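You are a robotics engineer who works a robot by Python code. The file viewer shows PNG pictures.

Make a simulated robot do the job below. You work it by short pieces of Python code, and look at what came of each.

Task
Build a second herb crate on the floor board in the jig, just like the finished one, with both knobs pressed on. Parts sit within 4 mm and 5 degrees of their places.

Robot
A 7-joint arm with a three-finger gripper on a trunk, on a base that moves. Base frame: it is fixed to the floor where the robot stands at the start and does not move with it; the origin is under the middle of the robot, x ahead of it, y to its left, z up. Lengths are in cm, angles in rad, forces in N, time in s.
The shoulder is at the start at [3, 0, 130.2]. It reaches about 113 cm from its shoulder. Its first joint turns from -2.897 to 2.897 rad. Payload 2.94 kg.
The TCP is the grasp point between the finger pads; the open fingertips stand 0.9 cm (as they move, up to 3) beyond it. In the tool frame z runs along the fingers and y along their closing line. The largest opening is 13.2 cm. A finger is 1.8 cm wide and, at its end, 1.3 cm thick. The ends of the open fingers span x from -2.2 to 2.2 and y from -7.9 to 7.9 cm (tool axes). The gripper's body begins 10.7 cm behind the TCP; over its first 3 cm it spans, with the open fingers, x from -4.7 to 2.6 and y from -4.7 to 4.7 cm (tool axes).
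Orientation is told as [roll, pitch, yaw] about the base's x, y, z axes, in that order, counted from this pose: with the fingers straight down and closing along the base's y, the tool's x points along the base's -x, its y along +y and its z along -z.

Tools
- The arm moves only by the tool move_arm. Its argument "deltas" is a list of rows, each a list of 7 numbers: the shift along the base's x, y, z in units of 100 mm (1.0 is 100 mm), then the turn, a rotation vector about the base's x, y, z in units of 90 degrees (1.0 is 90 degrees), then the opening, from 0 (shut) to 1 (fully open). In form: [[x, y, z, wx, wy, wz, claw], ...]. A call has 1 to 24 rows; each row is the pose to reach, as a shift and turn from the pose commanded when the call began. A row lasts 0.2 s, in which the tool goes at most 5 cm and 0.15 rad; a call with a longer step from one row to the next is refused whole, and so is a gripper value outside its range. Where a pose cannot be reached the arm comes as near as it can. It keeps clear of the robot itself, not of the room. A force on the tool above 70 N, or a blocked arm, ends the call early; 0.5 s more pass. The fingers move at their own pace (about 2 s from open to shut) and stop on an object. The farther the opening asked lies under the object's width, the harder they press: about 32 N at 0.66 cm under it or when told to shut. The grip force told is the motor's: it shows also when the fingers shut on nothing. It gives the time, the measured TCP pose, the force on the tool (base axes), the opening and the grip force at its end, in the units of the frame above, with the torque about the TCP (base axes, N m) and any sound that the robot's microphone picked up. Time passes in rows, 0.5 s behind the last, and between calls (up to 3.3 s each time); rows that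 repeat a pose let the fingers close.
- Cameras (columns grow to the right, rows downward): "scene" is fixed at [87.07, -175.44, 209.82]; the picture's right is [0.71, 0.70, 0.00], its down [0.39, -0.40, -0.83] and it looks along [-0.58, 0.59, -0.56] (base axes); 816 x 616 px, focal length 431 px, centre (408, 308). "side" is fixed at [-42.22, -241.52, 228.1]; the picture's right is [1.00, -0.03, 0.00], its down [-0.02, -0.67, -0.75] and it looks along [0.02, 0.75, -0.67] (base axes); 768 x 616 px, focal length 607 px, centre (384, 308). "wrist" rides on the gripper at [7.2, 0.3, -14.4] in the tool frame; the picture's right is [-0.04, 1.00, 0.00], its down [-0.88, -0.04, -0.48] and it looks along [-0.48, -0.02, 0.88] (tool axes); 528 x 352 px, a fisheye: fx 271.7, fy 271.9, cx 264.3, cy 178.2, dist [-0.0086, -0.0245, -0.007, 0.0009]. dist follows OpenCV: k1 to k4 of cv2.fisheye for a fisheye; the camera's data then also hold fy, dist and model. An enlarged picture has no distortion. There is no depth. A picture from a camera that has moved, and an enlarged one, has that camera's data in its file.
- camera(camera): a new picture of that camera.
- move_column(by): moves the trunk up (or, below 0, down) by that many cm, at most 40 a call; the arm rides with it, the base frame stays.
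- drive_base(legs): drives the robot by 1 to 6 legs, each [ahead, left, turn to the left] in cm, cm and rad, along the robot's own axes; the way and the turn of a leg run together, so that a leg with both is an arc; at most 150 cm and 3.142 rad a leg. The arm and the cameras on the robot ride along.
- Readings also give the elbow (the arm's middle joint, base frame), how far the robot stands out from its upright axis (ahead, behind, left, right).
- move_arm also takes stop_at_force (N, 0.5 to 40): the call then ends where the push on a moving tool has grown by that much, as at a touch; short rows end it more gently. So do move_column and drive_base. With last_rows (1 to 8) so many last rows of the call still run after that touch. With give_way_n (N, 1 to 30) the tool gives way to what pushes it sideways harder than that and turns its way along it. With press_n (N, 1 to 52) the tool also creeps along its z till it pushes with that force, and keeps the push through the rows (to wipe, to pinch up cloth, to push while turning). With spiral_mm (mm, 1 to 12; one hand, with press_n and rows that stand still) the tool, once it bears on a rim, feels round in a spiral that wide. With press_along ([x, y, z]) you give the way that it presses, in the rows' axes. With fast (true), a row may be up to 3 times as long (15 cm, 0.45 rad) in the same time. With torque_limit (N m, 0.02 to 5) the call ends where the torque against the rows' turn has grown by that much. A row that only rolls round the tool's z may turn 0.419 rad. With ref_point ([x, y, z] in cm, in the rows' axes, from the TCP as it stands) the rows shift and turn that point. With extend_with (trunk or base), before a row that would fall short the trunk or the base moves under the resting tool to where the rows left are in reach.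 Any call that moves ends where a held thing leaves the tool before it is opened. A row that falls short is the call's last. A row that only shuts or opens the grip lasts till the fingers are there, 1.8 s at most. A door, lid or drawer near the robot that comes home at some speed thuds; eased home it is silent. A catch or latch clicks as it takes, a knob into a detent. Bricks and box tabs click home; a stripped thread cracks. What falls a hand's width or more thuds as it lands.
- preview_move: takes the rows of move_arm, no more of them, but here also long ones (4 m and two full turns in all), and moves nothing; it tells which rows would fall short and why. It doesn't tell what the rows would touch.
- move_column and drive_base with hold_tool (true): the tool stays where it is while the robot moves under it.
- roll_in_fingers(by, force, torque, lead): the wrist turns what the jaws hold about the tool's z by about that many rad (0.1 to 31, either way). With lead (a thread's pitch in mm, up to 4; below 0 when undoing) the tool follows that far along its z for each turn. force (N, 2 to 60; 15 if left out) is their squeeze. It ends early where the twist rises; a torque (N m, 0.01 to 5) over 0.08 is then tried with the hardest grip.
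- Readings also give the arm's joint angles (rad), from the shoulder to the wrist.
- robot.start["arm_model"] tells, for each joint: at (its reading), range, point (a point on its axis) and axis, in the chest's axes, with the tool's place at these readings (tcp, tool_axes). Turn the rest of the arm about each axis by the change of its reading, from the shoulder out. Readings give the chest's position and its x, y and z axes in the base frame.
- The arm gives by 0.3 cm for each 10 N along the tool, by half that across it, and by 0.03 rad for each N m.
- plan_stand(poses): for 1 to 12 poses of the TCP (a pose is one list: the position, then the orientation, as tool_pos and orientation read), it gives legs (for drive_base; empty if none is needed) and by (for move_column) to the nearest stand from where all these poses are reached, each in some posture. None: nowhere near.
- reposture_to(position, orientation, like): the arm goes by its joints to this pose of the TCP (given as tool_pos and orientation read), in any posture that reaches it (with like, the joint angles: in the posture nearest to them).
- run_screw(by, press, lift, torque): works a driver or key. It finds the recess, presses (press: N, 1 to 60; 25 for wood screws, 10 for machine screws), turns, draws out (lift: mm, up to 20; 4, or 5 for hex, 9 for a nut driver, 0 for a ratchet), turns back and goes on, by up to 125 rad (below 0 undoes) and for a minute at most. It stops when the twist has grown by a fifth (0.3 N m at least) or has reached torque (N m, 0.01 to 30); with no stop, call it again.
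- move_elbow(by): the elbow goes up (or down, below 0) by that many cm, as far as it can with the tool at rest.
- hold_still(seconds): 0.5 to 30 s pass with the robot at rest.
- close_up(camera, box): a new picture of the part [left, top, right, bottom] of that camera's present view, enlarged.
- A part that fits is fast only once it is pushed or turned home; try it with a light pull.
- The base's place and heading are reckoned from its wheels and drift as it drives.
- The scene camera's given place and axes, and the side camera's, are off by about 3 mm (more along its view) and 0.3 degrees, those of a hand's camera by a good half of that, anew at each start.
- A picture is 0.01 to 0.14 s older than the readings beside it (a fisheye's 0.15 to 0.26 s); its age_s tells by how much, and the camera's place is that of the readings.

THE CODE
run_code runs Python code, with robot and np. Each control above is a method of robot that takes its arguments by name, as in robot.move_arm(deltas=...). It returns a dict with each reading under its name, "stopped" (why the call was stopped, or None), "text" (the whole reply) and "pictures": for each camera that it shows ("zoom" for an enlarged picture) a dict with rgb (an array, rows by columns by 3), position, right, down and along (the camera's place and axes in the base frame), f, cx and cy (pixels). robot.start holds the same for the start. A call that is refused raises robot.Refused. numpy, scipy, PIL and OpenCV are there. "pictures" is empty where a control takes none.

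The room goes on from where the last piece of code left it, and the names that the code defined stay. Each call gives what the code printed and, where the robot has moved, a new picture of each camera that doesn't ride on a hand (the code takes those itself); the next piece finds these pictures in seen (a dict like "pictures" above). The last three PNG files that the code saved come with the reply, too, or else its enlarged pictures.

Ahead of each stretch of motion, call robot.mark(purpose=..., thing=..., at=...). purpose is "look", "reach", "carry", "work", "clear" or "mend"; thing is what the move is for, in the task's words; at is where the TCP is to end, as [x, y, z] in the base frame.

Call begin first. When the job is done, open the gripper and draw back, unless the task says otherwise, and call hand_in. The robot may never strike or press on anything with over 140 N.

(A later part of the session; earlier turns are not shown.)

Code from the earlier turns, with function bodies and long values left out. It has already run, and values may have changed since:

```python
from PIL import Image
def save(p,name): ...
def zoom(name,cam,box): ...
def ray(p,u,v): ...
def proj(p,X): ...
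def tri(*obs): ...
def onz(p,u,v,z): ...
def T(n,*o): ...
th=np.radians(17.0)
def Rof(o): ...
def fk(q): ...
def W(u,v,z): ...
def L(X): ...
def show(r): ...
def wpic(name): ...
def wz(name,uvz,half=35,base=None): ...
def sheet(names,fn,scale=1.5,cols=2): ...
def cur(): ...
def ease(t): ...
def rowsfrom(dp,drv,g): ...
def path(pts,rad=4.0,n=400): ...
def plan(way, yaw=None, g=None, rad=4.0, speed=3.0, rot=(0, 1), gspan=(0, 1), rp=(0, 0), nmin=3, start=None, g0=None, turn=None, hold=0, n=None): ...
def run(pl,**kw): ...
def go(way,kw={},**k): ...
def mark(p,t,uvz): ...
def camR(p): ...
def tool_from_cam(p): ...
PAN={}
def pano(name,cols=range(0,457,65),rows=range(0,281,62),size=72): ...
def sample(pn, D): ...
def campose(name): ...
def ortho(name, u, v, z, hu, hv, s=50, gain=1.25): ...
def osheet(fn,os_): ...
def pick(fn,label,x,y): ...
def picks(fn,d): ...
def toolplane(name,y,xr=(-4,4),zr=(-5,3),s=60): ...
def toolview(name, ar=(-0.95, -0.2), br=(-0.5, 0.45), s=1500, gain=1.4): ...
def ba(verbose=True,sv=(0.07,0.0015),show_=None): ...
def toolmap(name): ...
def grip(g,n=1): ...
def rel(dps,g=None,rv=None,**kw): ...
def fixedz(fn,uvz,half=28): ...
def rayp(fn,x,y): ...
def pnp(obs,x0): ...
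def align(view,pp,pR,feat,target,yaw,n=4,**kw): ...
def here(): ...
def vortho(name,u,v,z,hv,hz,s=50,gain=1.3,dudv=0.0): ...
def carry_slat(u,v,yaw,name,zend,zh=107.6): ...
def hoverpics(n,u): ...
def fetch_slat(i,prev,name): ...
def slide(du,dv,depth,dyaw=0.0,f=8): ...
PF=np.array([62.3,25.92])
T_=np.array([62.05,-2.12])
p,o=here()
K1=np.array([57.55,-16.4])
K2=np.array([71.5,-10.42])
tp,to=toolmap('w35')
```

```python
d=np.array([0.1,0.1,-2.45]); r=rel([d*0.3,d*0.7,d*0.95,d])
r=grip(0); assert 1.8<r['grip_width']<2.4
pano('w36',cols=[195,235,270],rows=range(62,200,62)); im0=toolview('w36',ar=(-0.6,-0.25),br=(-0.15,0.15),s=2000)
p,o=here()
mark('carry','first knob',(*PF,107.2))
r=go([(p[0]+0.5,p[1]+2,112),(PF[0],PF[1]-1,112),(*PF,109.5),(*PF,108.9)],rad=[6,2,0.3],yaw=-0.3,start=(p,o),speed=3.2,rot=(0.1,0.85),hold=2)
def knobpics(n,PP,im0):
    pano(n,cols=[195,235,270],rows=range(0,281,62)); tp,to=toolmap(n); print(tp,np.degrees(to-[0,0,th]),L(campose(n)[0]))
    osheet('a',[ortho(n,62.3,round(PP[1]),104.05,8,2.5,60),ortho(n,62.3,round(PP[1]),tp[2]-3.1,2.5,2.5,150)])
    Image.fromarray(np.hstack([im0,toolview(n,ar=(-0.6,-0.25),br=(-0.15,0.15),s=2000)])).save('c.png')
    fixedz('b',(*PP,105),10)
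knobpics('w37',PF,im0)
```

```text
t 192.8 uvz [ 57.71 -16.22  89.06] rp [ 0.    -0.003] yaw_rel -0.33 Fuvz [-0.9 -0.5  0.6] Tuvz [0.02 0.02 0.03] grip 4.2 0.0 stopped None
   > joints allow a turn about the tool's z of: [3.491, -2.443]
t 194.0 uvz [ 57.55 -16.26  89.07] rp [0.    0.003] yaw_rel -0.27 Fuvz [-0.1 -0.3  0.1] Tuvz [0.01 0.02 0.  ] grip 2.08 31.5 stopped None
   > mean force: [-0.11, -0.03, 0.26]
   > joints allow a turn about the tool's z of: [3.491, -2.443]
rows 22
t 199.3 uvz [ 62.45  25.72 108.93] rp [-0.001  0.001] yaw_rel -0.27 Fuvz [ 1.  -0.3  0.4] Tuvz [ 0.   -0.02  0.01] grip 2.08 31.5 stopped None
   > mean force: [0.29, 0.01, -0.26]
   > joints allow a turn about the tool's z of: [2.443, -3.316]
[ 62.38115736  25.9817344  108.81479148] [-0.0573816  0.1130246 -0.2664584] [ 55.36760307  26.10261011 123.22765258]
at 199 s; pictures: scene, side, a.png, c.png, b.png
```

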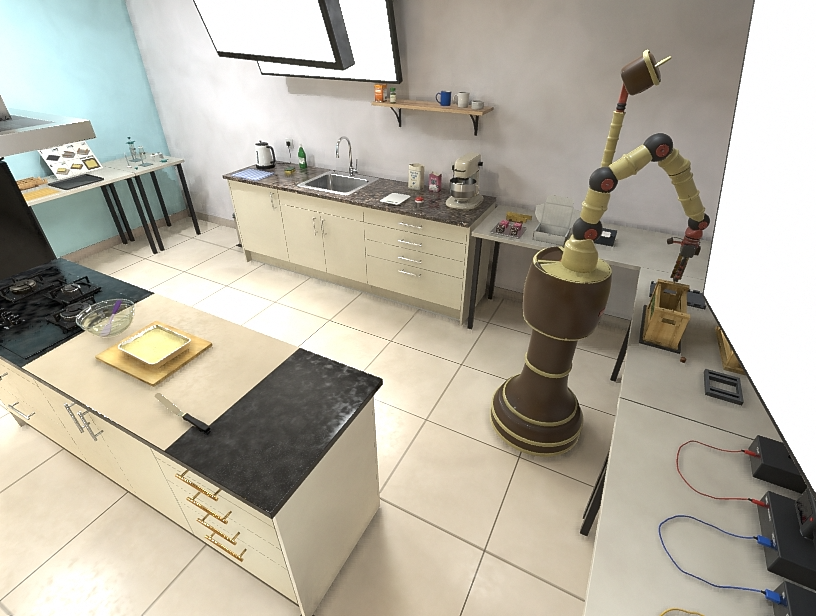

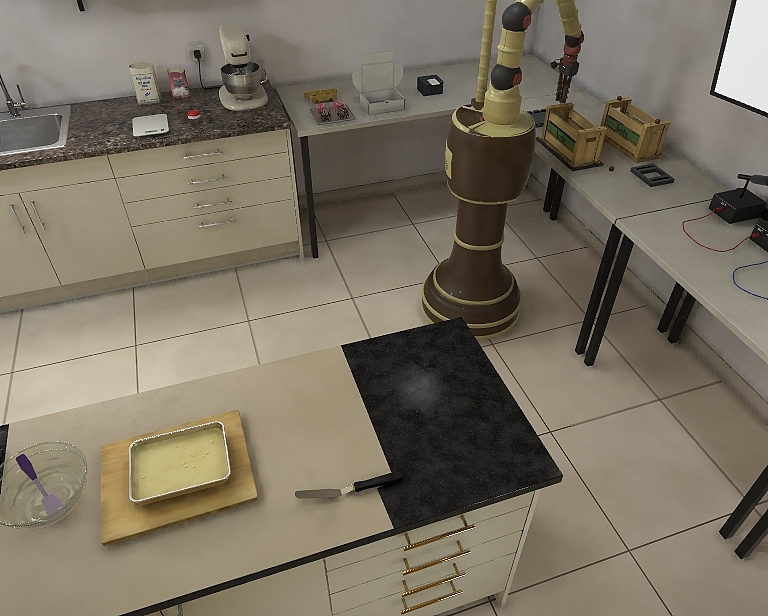

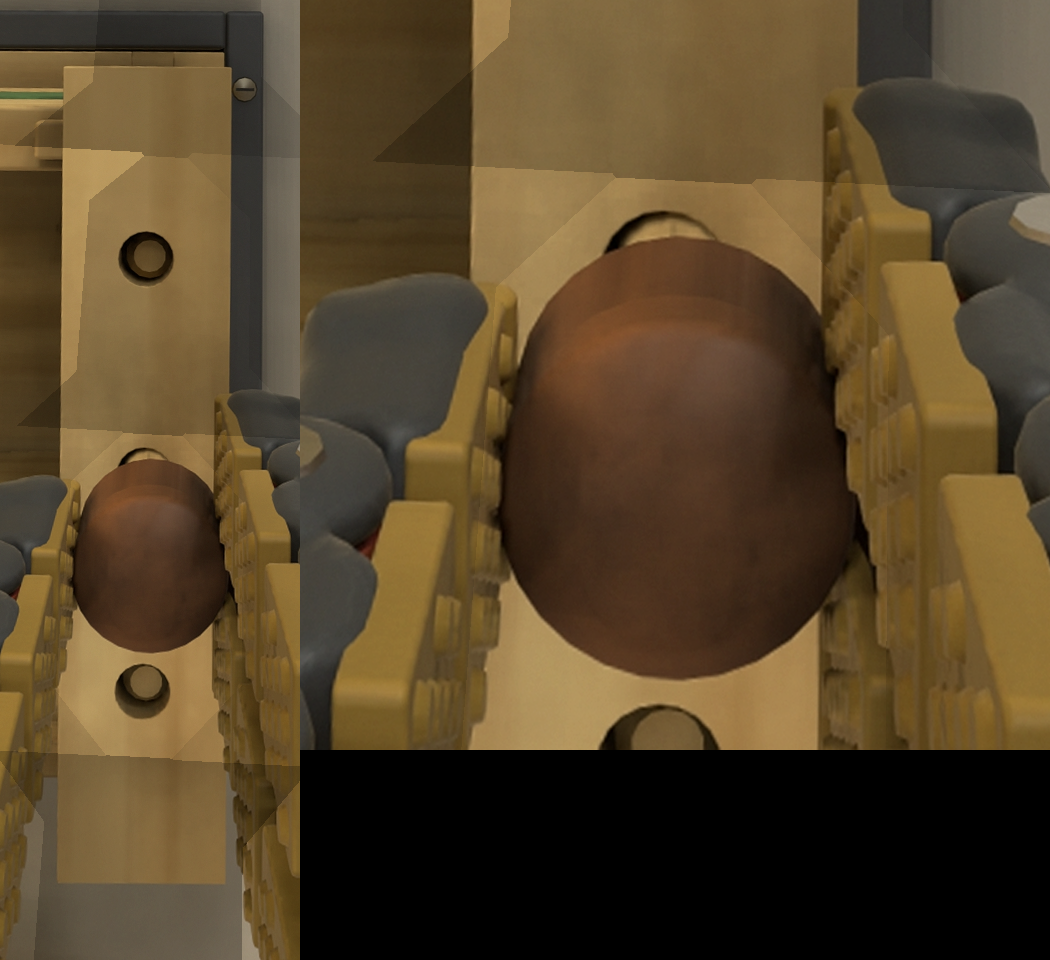

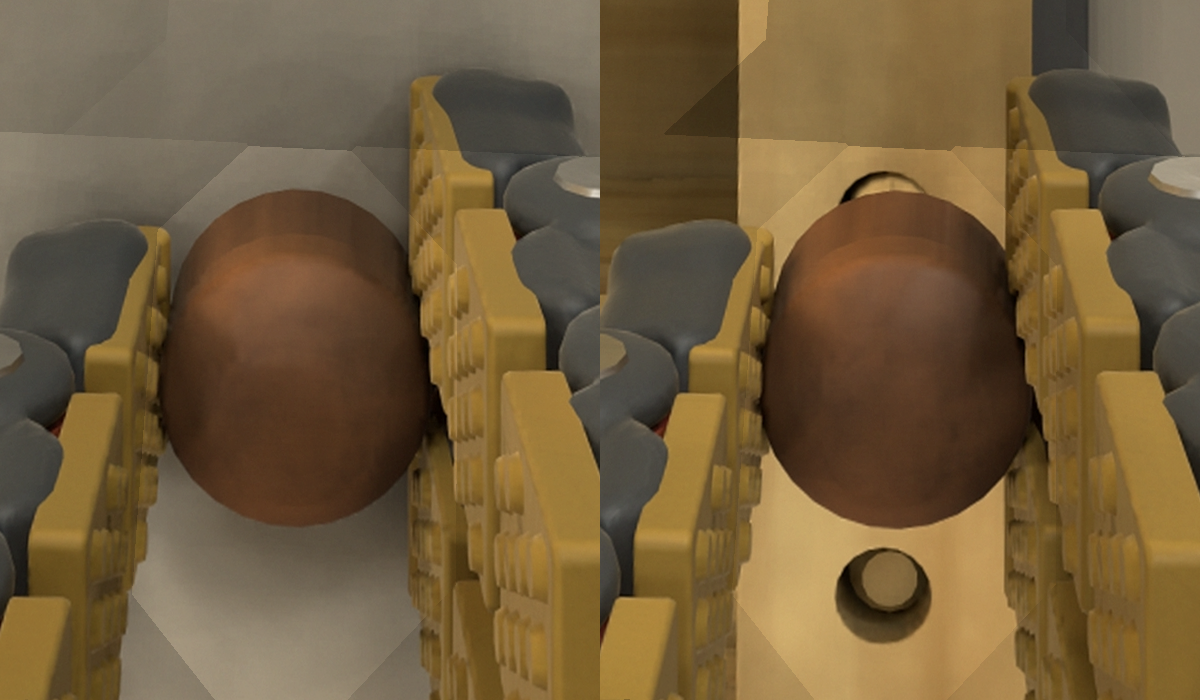

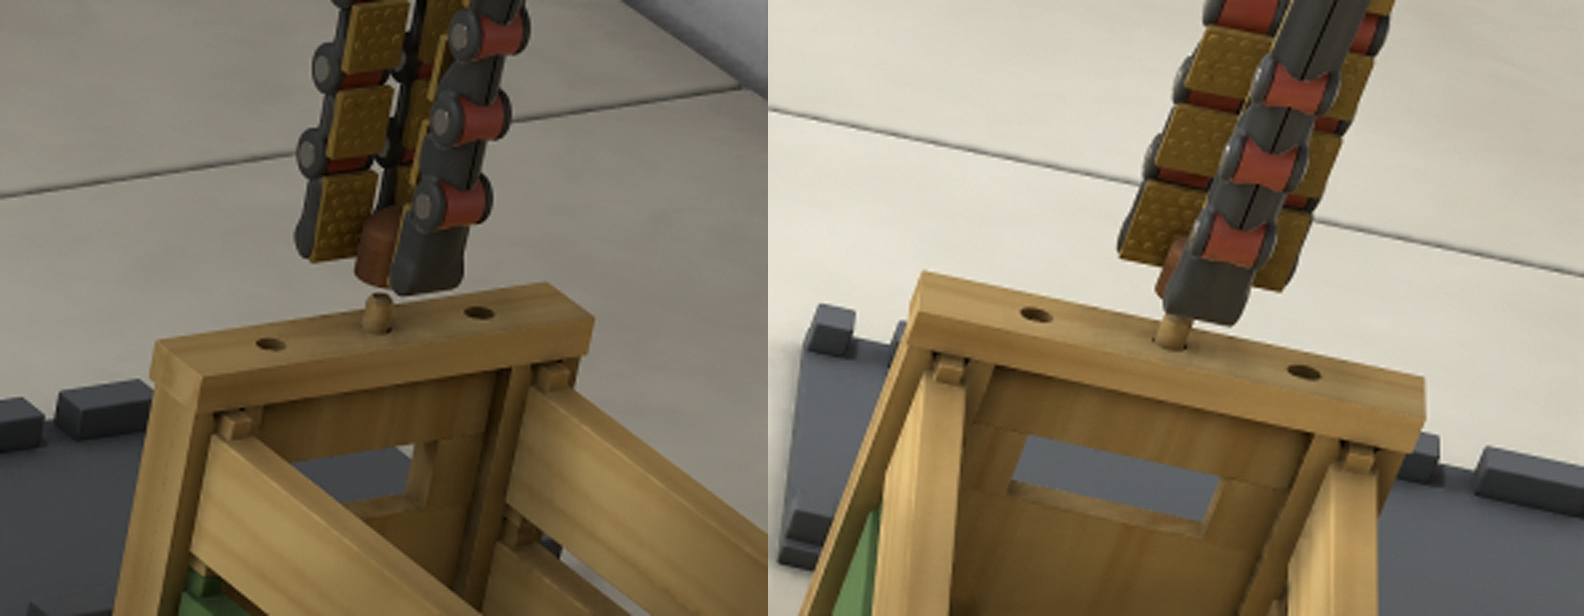

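```python
r=rel([(-0.21,-0.05,-z) for z in (0.1,0.3,0.5,0.7,0.9,1.1,1.3,1.5,1.7,1.9)],stop_at_force=5)
knobpics('w38',PF,im0)
```

```text
t 202.1 uvz [ 62.23  25.8  107.28] rp [-0.003  0.   ] yaw_rel -0.21 Fuvz [ 1.  -0.3 -0.7] Tuvz [-0.06 -0.07 -0.01] grip 2.08 31.5 stopped stopped in row 10: the force on the tool changed by as much as was asked; the commanded pose now lies on the row's line, as far along as the tool got
   > joints allow a turn about the tool's z of: [2.443, -3.316]
   > heard: snap
   > stopped in row 10: the force on the tool changed by as much as was asked; the commanded pose now lies on the row's line, as far along as the tool got
[ 62.21074332  25.83540298 107.34935321] [-0.09787942  0.08381979 -0.27316911] [ 55.19062849  25.96844852 121.75788142]
at 202 s; pictures: scene, side, a.png, c.png, b.png
```

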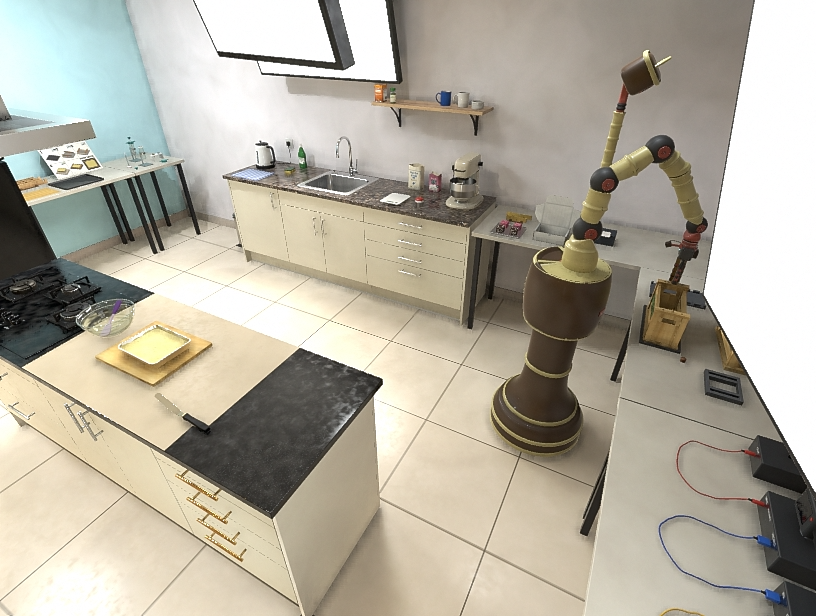

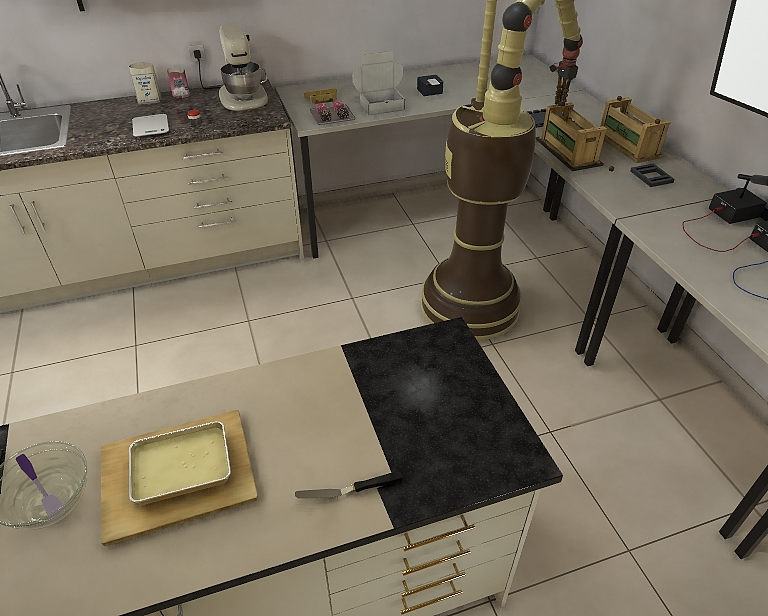

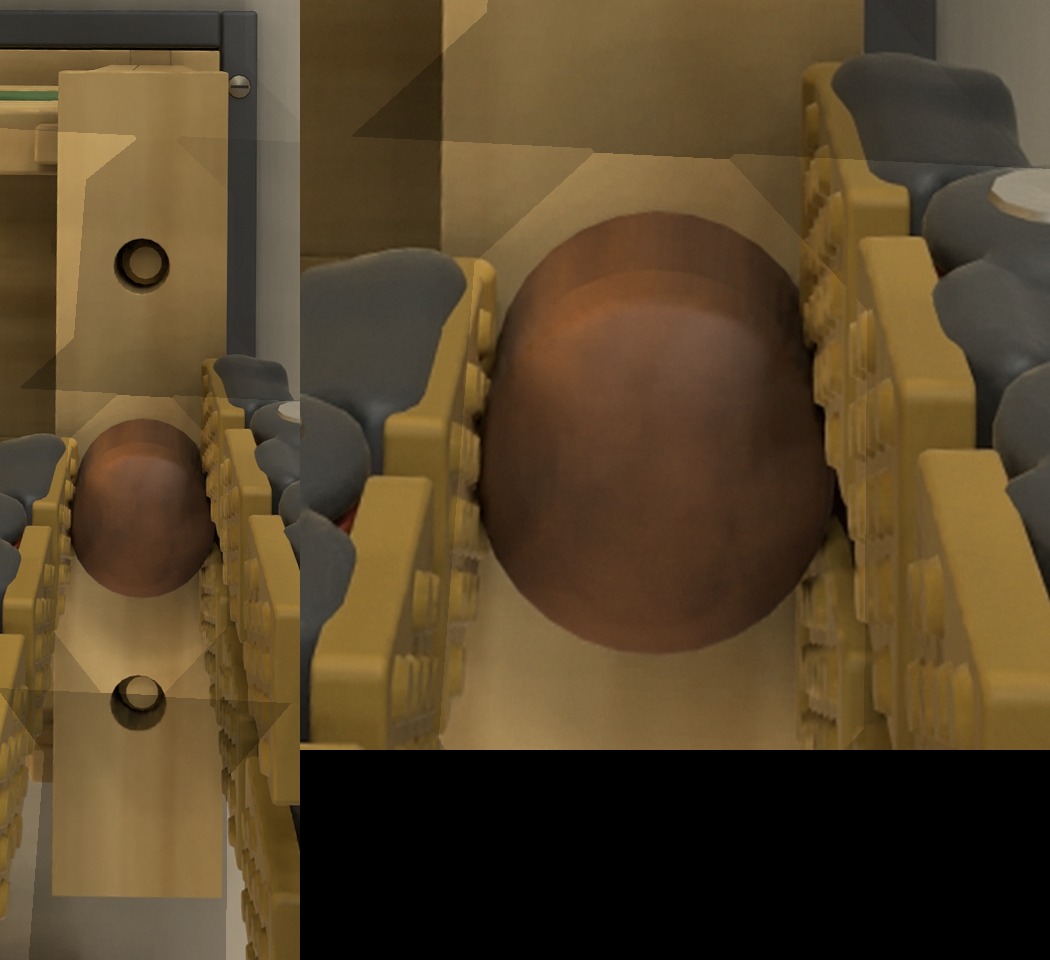

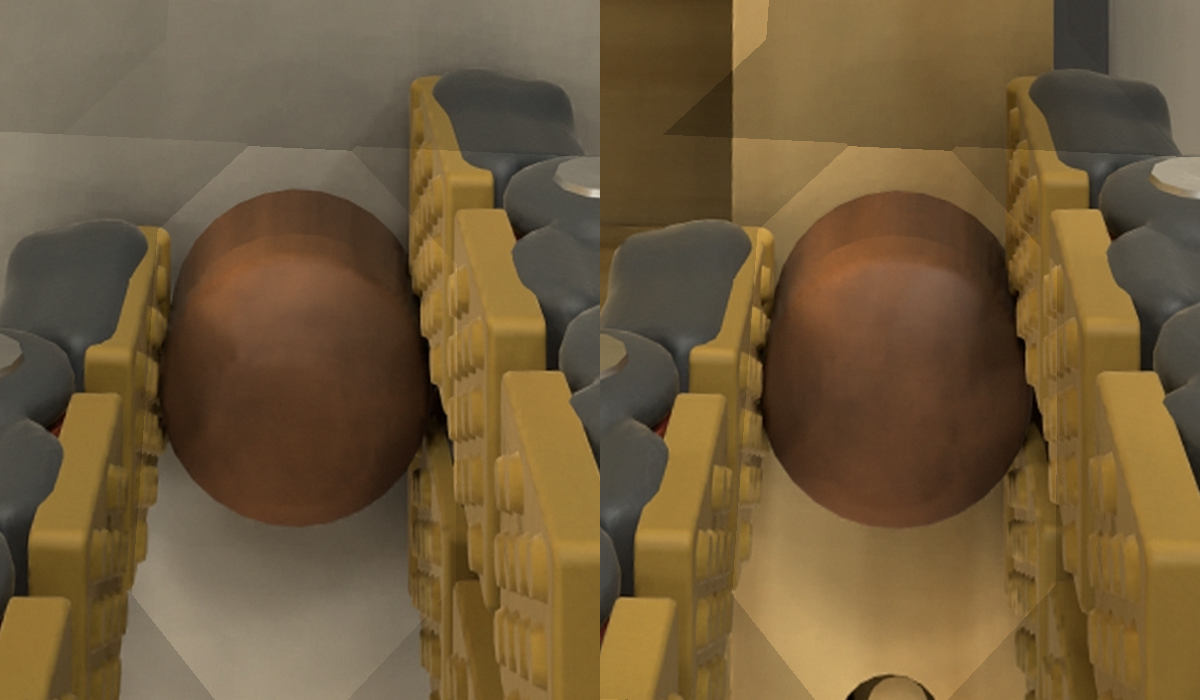

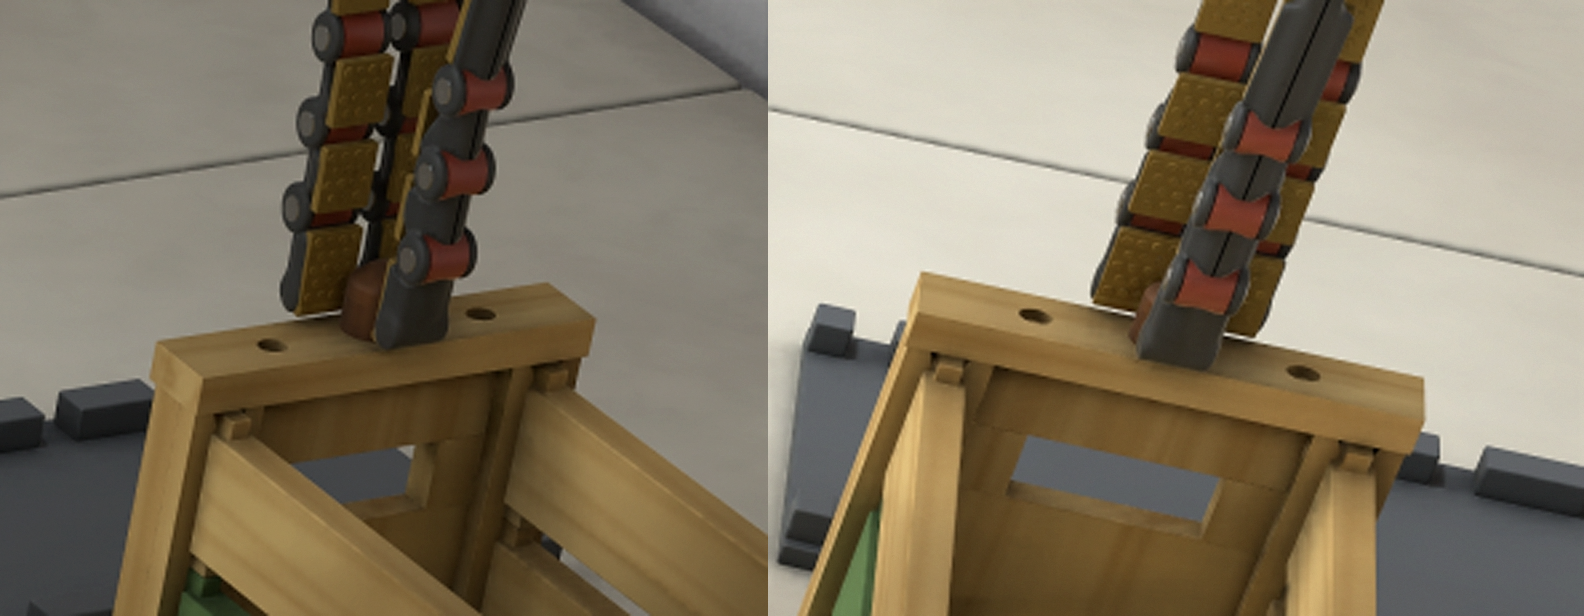

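```python
p,o=here()
mark('work','first knob',(p[0],p[1],107.2))
r=rel([(0,0,-z) for z in (0.2,0.4,0.6,0.8,1.0)],stop_at_force=18)
pano('w39',cols=[195,235,270],rows=range(0,281,62)); a=toolview('w39',ar=(-0.85,0.05),br=(-0.15,0.15),s=1200); fixedz('a',(*PF,96),22)
r=rel([(0,0,z) for z in (0.12,0.25,0.33,0.33)],stop_at_force=4)
pano('w40',cols=[195,235,270],rows=range(0,281,62)); b=toolview('w40',ar=(-0.85,0.05),br=(-0.15,0.15),s=1200); fixedz('b',(*PF,96),22)
Image.fromarray(np.hstack([a,b])).save('c.png')
```

```text
t 203.7 uvz [ 62.28  25.88 107.19] rp [-0.003  0.   ] yaw_rel -0.21 Fuvz [ 0.1 -0.1  0.2] Tuvz [-0.06 -0.05  0.02] grip 2.08 31.9 stopped stopped in row 5: the force on the tool changed by as much as was asked; the commanded pose now lies on the row's line, as far along as the tool got
   > joints allow a turn about the tool's z of: [2.443, -3.316]
   > stopped in row 5: the force on the tool changed by as much as was asked; the commanded pose now lies on the row's line, as far along as the tool got
t 204.9 uvz [ 62.2   25.79 107.54] rp [-0.003  0.002] yaw_rel -0.21 Fuvz [-0.4  0.2 -1.2] Tuvz [-0.06 -0.01 -0.02] grip 2.08 31.6 stopped None
   > joints allow a turn about the tool's z of: [2.443, -3.316]
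at 205 s; pictures: scene, side, a.png, b.png, c.png
```

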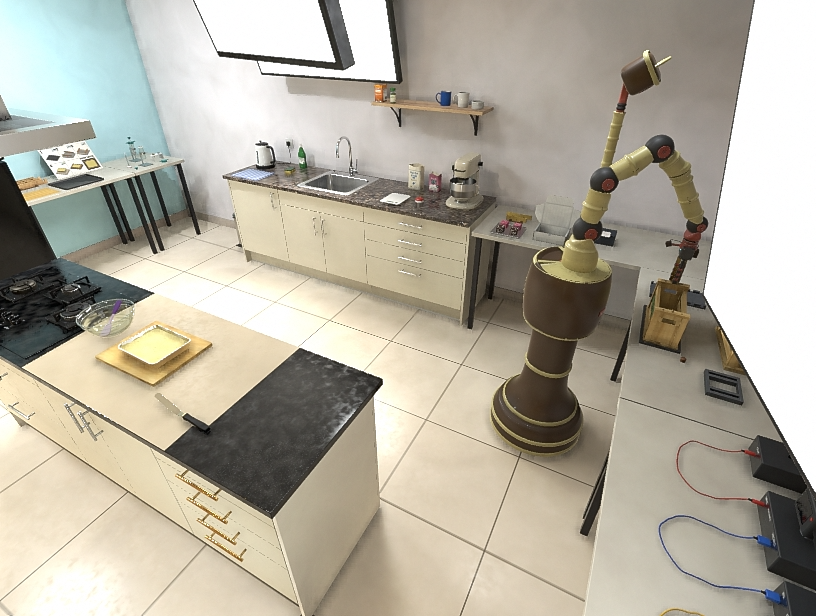

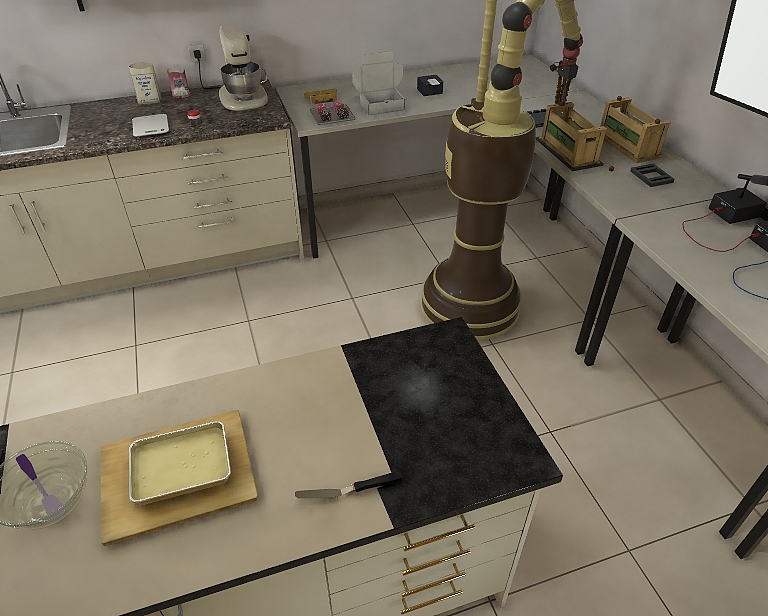

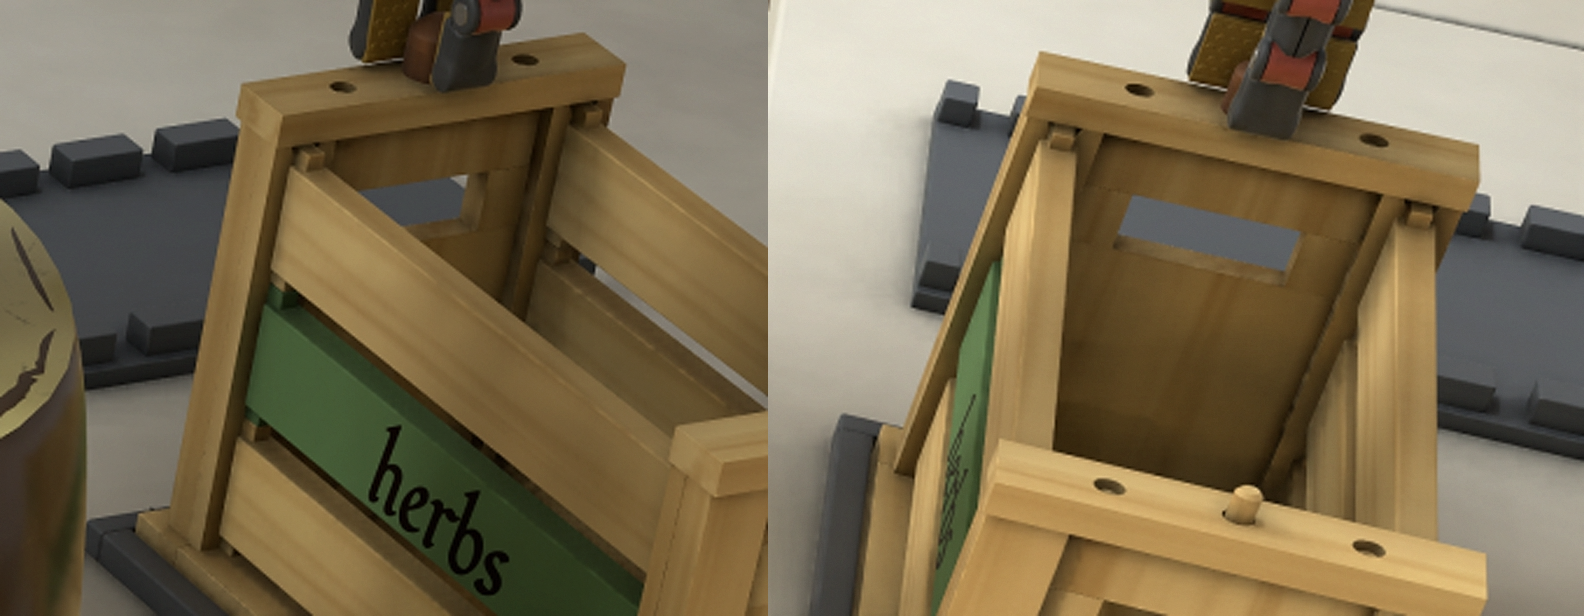

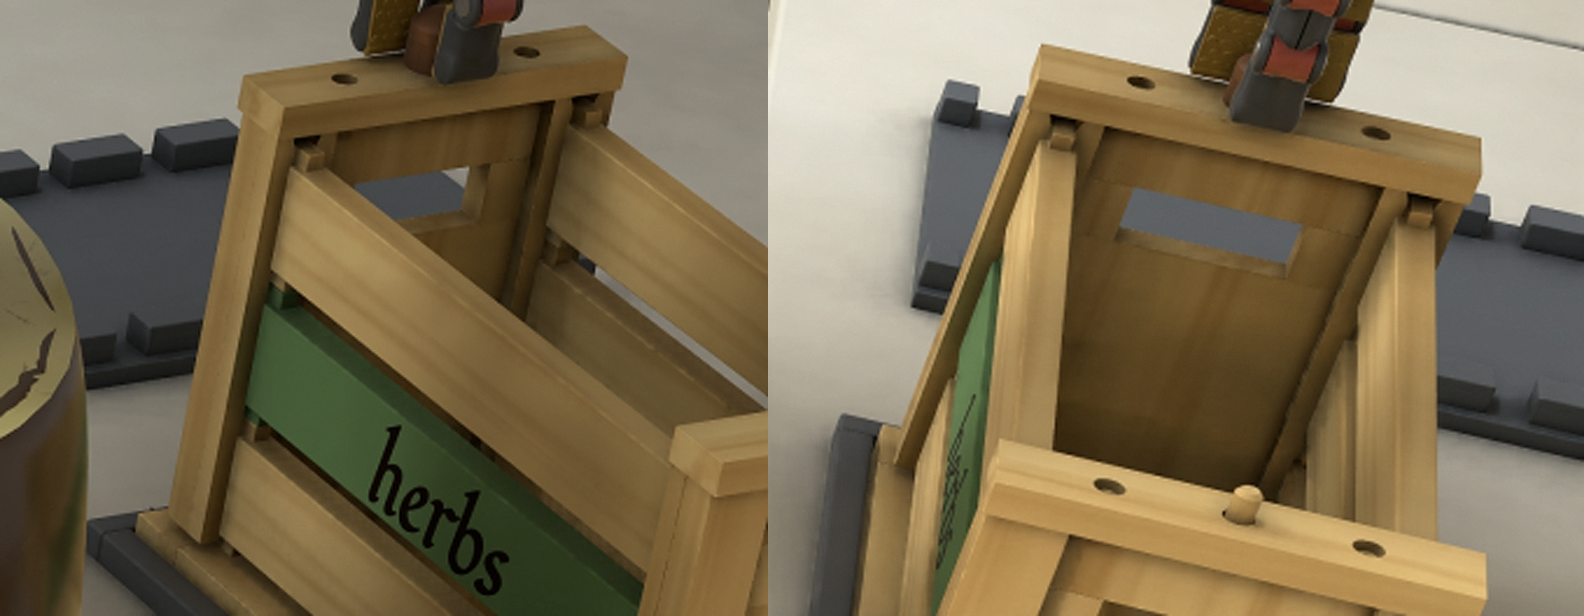

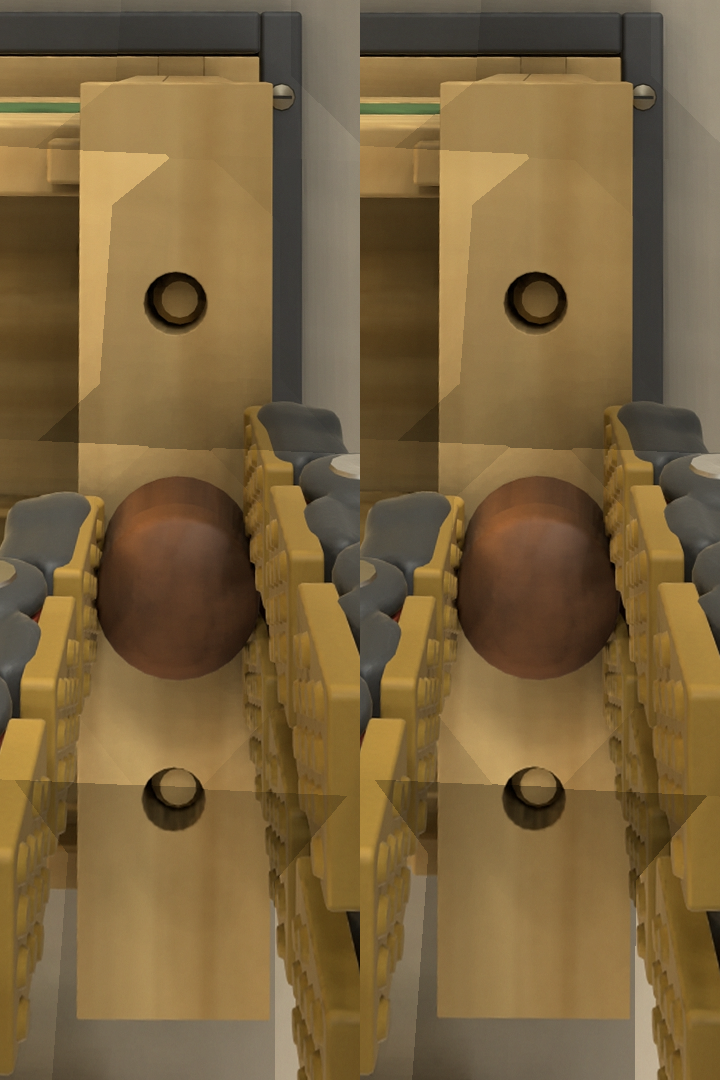

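```python
r=rel([(0,0,-z) for z in (0.2,0.4,0.6,0.8,1.0)],stop_at_force=8)
assert r['tool_pos'][2]<107.4
p,o=here()
mark('clear','first knob',(p[0],p[1],111))
r=grip(4.2)
mark('reach','second knob',(*K2,89.1))
r=go([(p[0],p[1],112),(*K2,112),(*K2,92.1),(*K2,91.6)],rad=[2.5,5,0.2],yaw=-0.3,start=(p,o),speed=3.2,hold=1)
wpic('w41'); pano('w41',cols=[195,235,270],rows=range(62,200,62)); tp,to=toolmap('w41'); print(tp,np.degrees(to-[0,0,th]),L(campose('w41')[0]))
Image.fromarray(toolview('w41',ar=(-0.6,-0.2),br=(-0.25,0.25),s=2000)).save('a.png')
fixedz('b',(64,8,98),40)
```

```text
t 206.5 uvz [ 62.1   25.87 107.21] rp [-0.003  0.002] yaw_rel -0.21 Fuvz [-0.4 -0.3  2.2] Tuvz [-0.04 -0.04 -0.02] grip 2.08 31.7 stopped stopped in row 5: the force on the tool changed by as much as was asked; the commanded pose now lies on the row's line, as far along as the tool got
   > joints allow a turn about the tool's z of: [2.443, -3.316]
   > stopped in row 5: the force on the tool changed by as much as was asked; the commanded pose now lies on the row's line, as far along as the tool got
t 207.8 uvz [ 62.13  25.81 107.06] rp [-0.005  0.002] yaw_rel -0.21 Fuvz [-0.3 -0.6 -1.3] Tuvz [ 0.01 -0.03 -0.01] grip 4.17 0.1 stopped None
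   > mean force: [-0.2, -0.22, 1.03]
   > joints allow a turn about the tool's z of: [2.443, -3.316]
rows 20
t 212.0 uvz [ 71.39 -10.68  91.43] rp [0.002 0.   ] yaw_rel -0.73 Fuvz [-1.2  0.4  0.8] Tuvz [-0.01  0.01 -0.02] grip 4.17 0.0 stopped None
   > joints allow a turn about the tool's z of: [3.316, -2.618]
[ 71.347951   -10.52390934  91.42701051] [ 0.26946032  0.01468697 -0.87487209] [ 64.31132128 -10.40999378 105.82664266]
at 212 s; pictures: scene, side, w41.png, a.png, b.png
```

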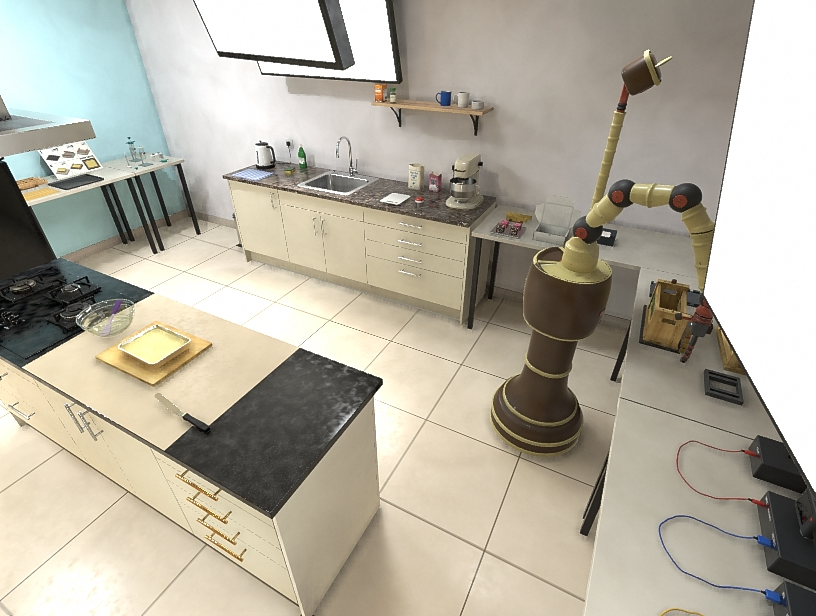

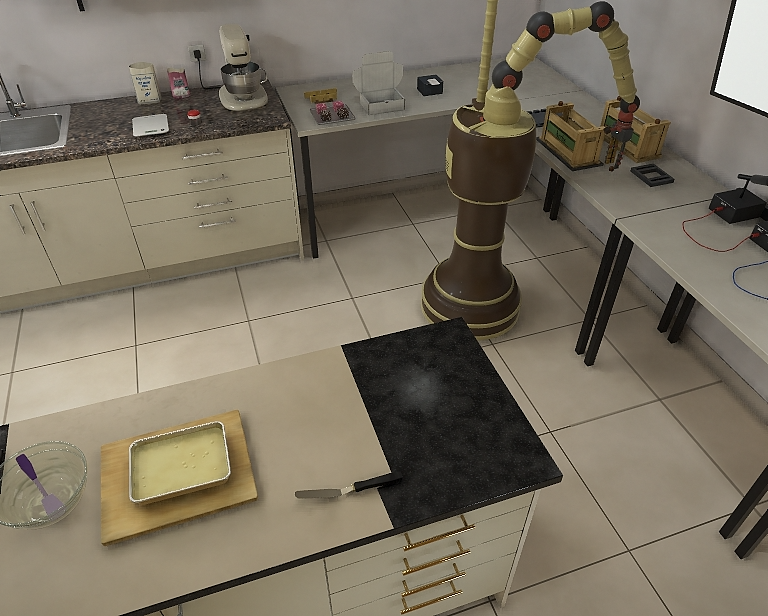

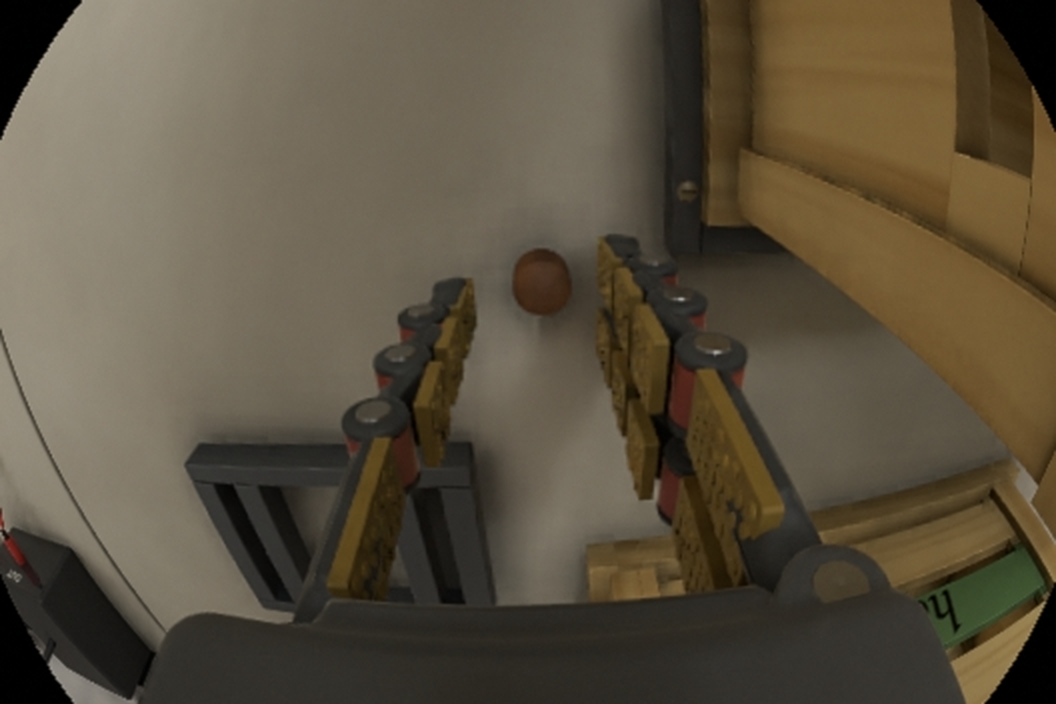

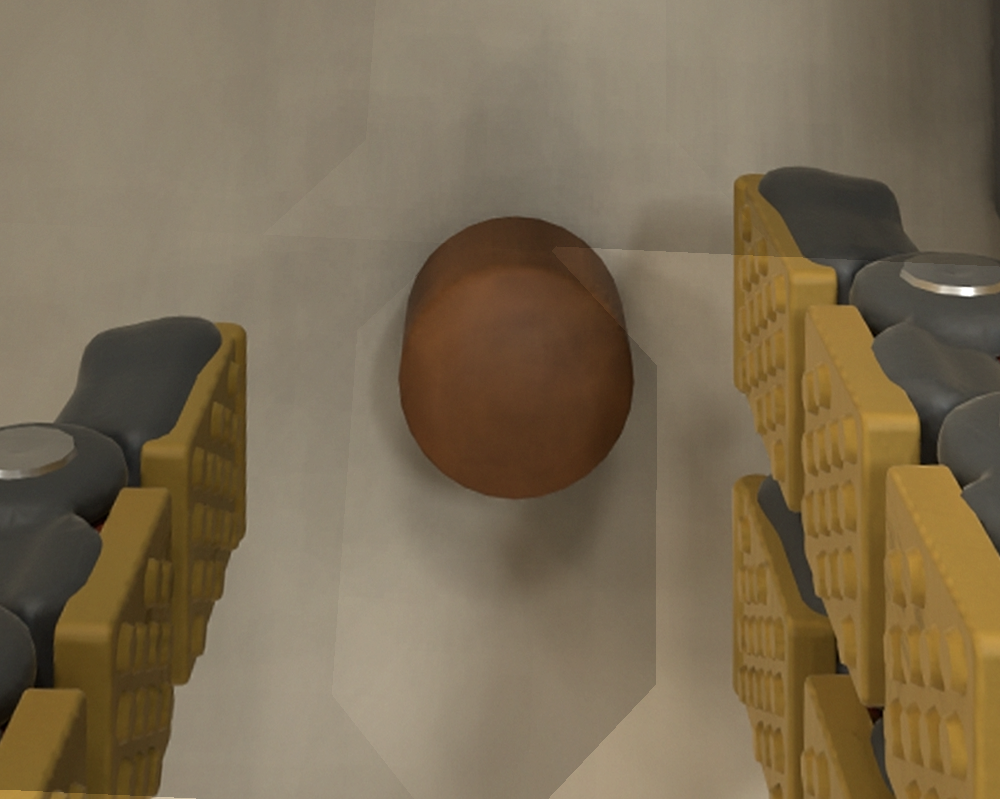

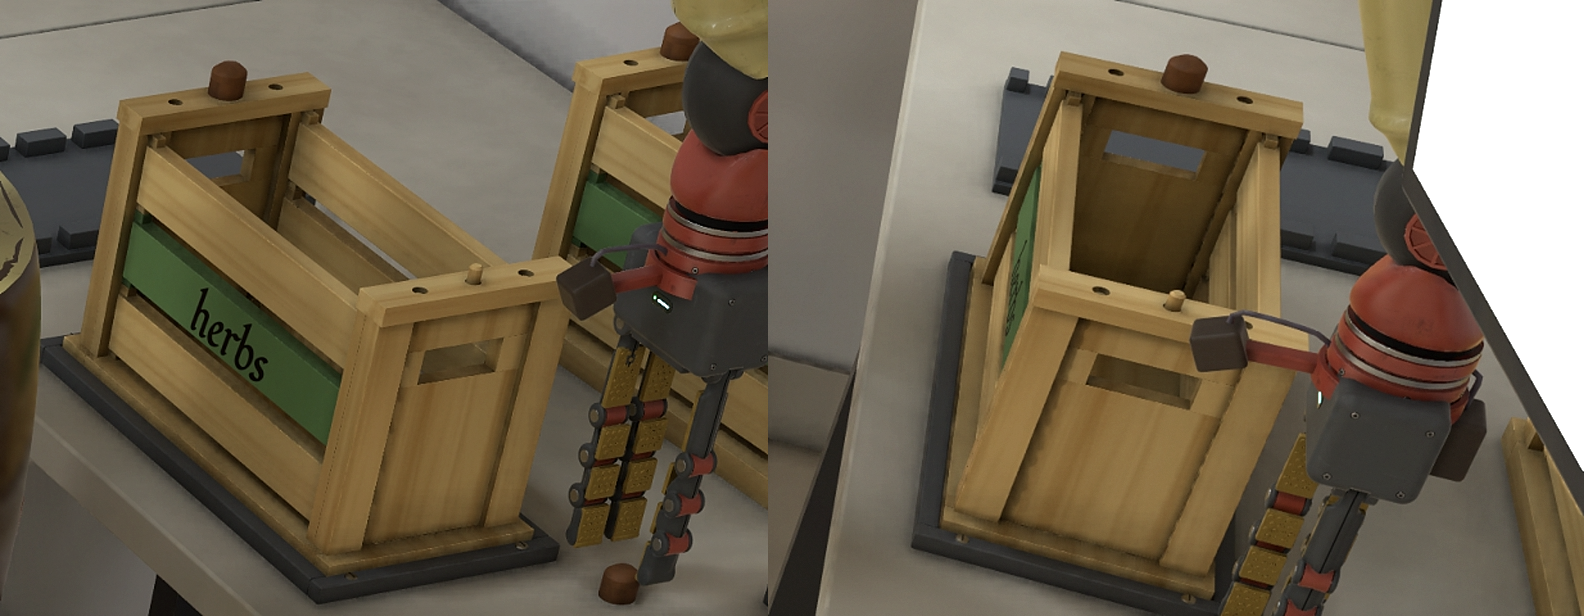

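```python
d=np.array([0.1,0.22,-2.45]); r=rel([d*0.3,d*0.7,d*0.95,d])
r=grip(0); assert 1.8<r['grip_width']<2.4
pano('w42',cols=[195,235,270],rows=range(62,200,62)); im0=toolview('w42',ar=(-0.6,-0.25),br=(-0.15,0.15),s=2000)
p,o=here()
PN=np.array([62.08,-2.08])
mark('carry','second knob',(*PN,107.2))
r=go([(p[0],p[1],111.5),(*PN,111.5),(*PN,109.5),(*PN,108.9)],rad=[3.5,2,0.3],yaw=-0.3,start=(p,o),speed=3.0,rot=(0.1,0.85),hold=2)
knobpics('w43',PN,im0)
```

```text
t 213.4 uvz [ 71.42 -10.28  89.1 ] rp [0.002 0.   ] yaw_rel -0.73 Fuvz [-0.2  0.8  0.3] Tuvz [ 0.02 -0.02  0.01] grip 4.17 0.0 stopped None
   > joints allow a turn about the tool's z of: [3.316, -2.618]
t 214.8 uvz [ 71.62 -10.39  89.07] rp [ 0.007 -0.005] yaw_rel -0.67 Fuvz [ 0.  -0.3  0.5] Tuvz [-0.02  0.02  0.  ] grip 2.08 32.1 stopped None
   > mean force: [0.09, -0.02, 0.33]
   > joints allow a turn about the tool's z of: [3.316, -2.618]
rows 14
t 218.0 uvz [ 62.22  -1.97 109.13] rp [-0.001 -0.003] yaw_rel -0.16 Fuvz [-0.   0.2 -1.5] Tuvz [ 0.01  0.01 -0.01] grip 2.08 32.2 stopped None
   > mean force: [-0.04, 0.05, -0.09]
   > joints allow a turn about the tool's z of: [3.142, -2.793]
[ 62.08996063  -2.04788916 108.86940843] [-0.06492506  0.08542638 -0.26593218] [ 55.07008788  -1.9250817  123.27775762]
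at 218 s; pictures: scene, side, a.png, c.png, b.png
```

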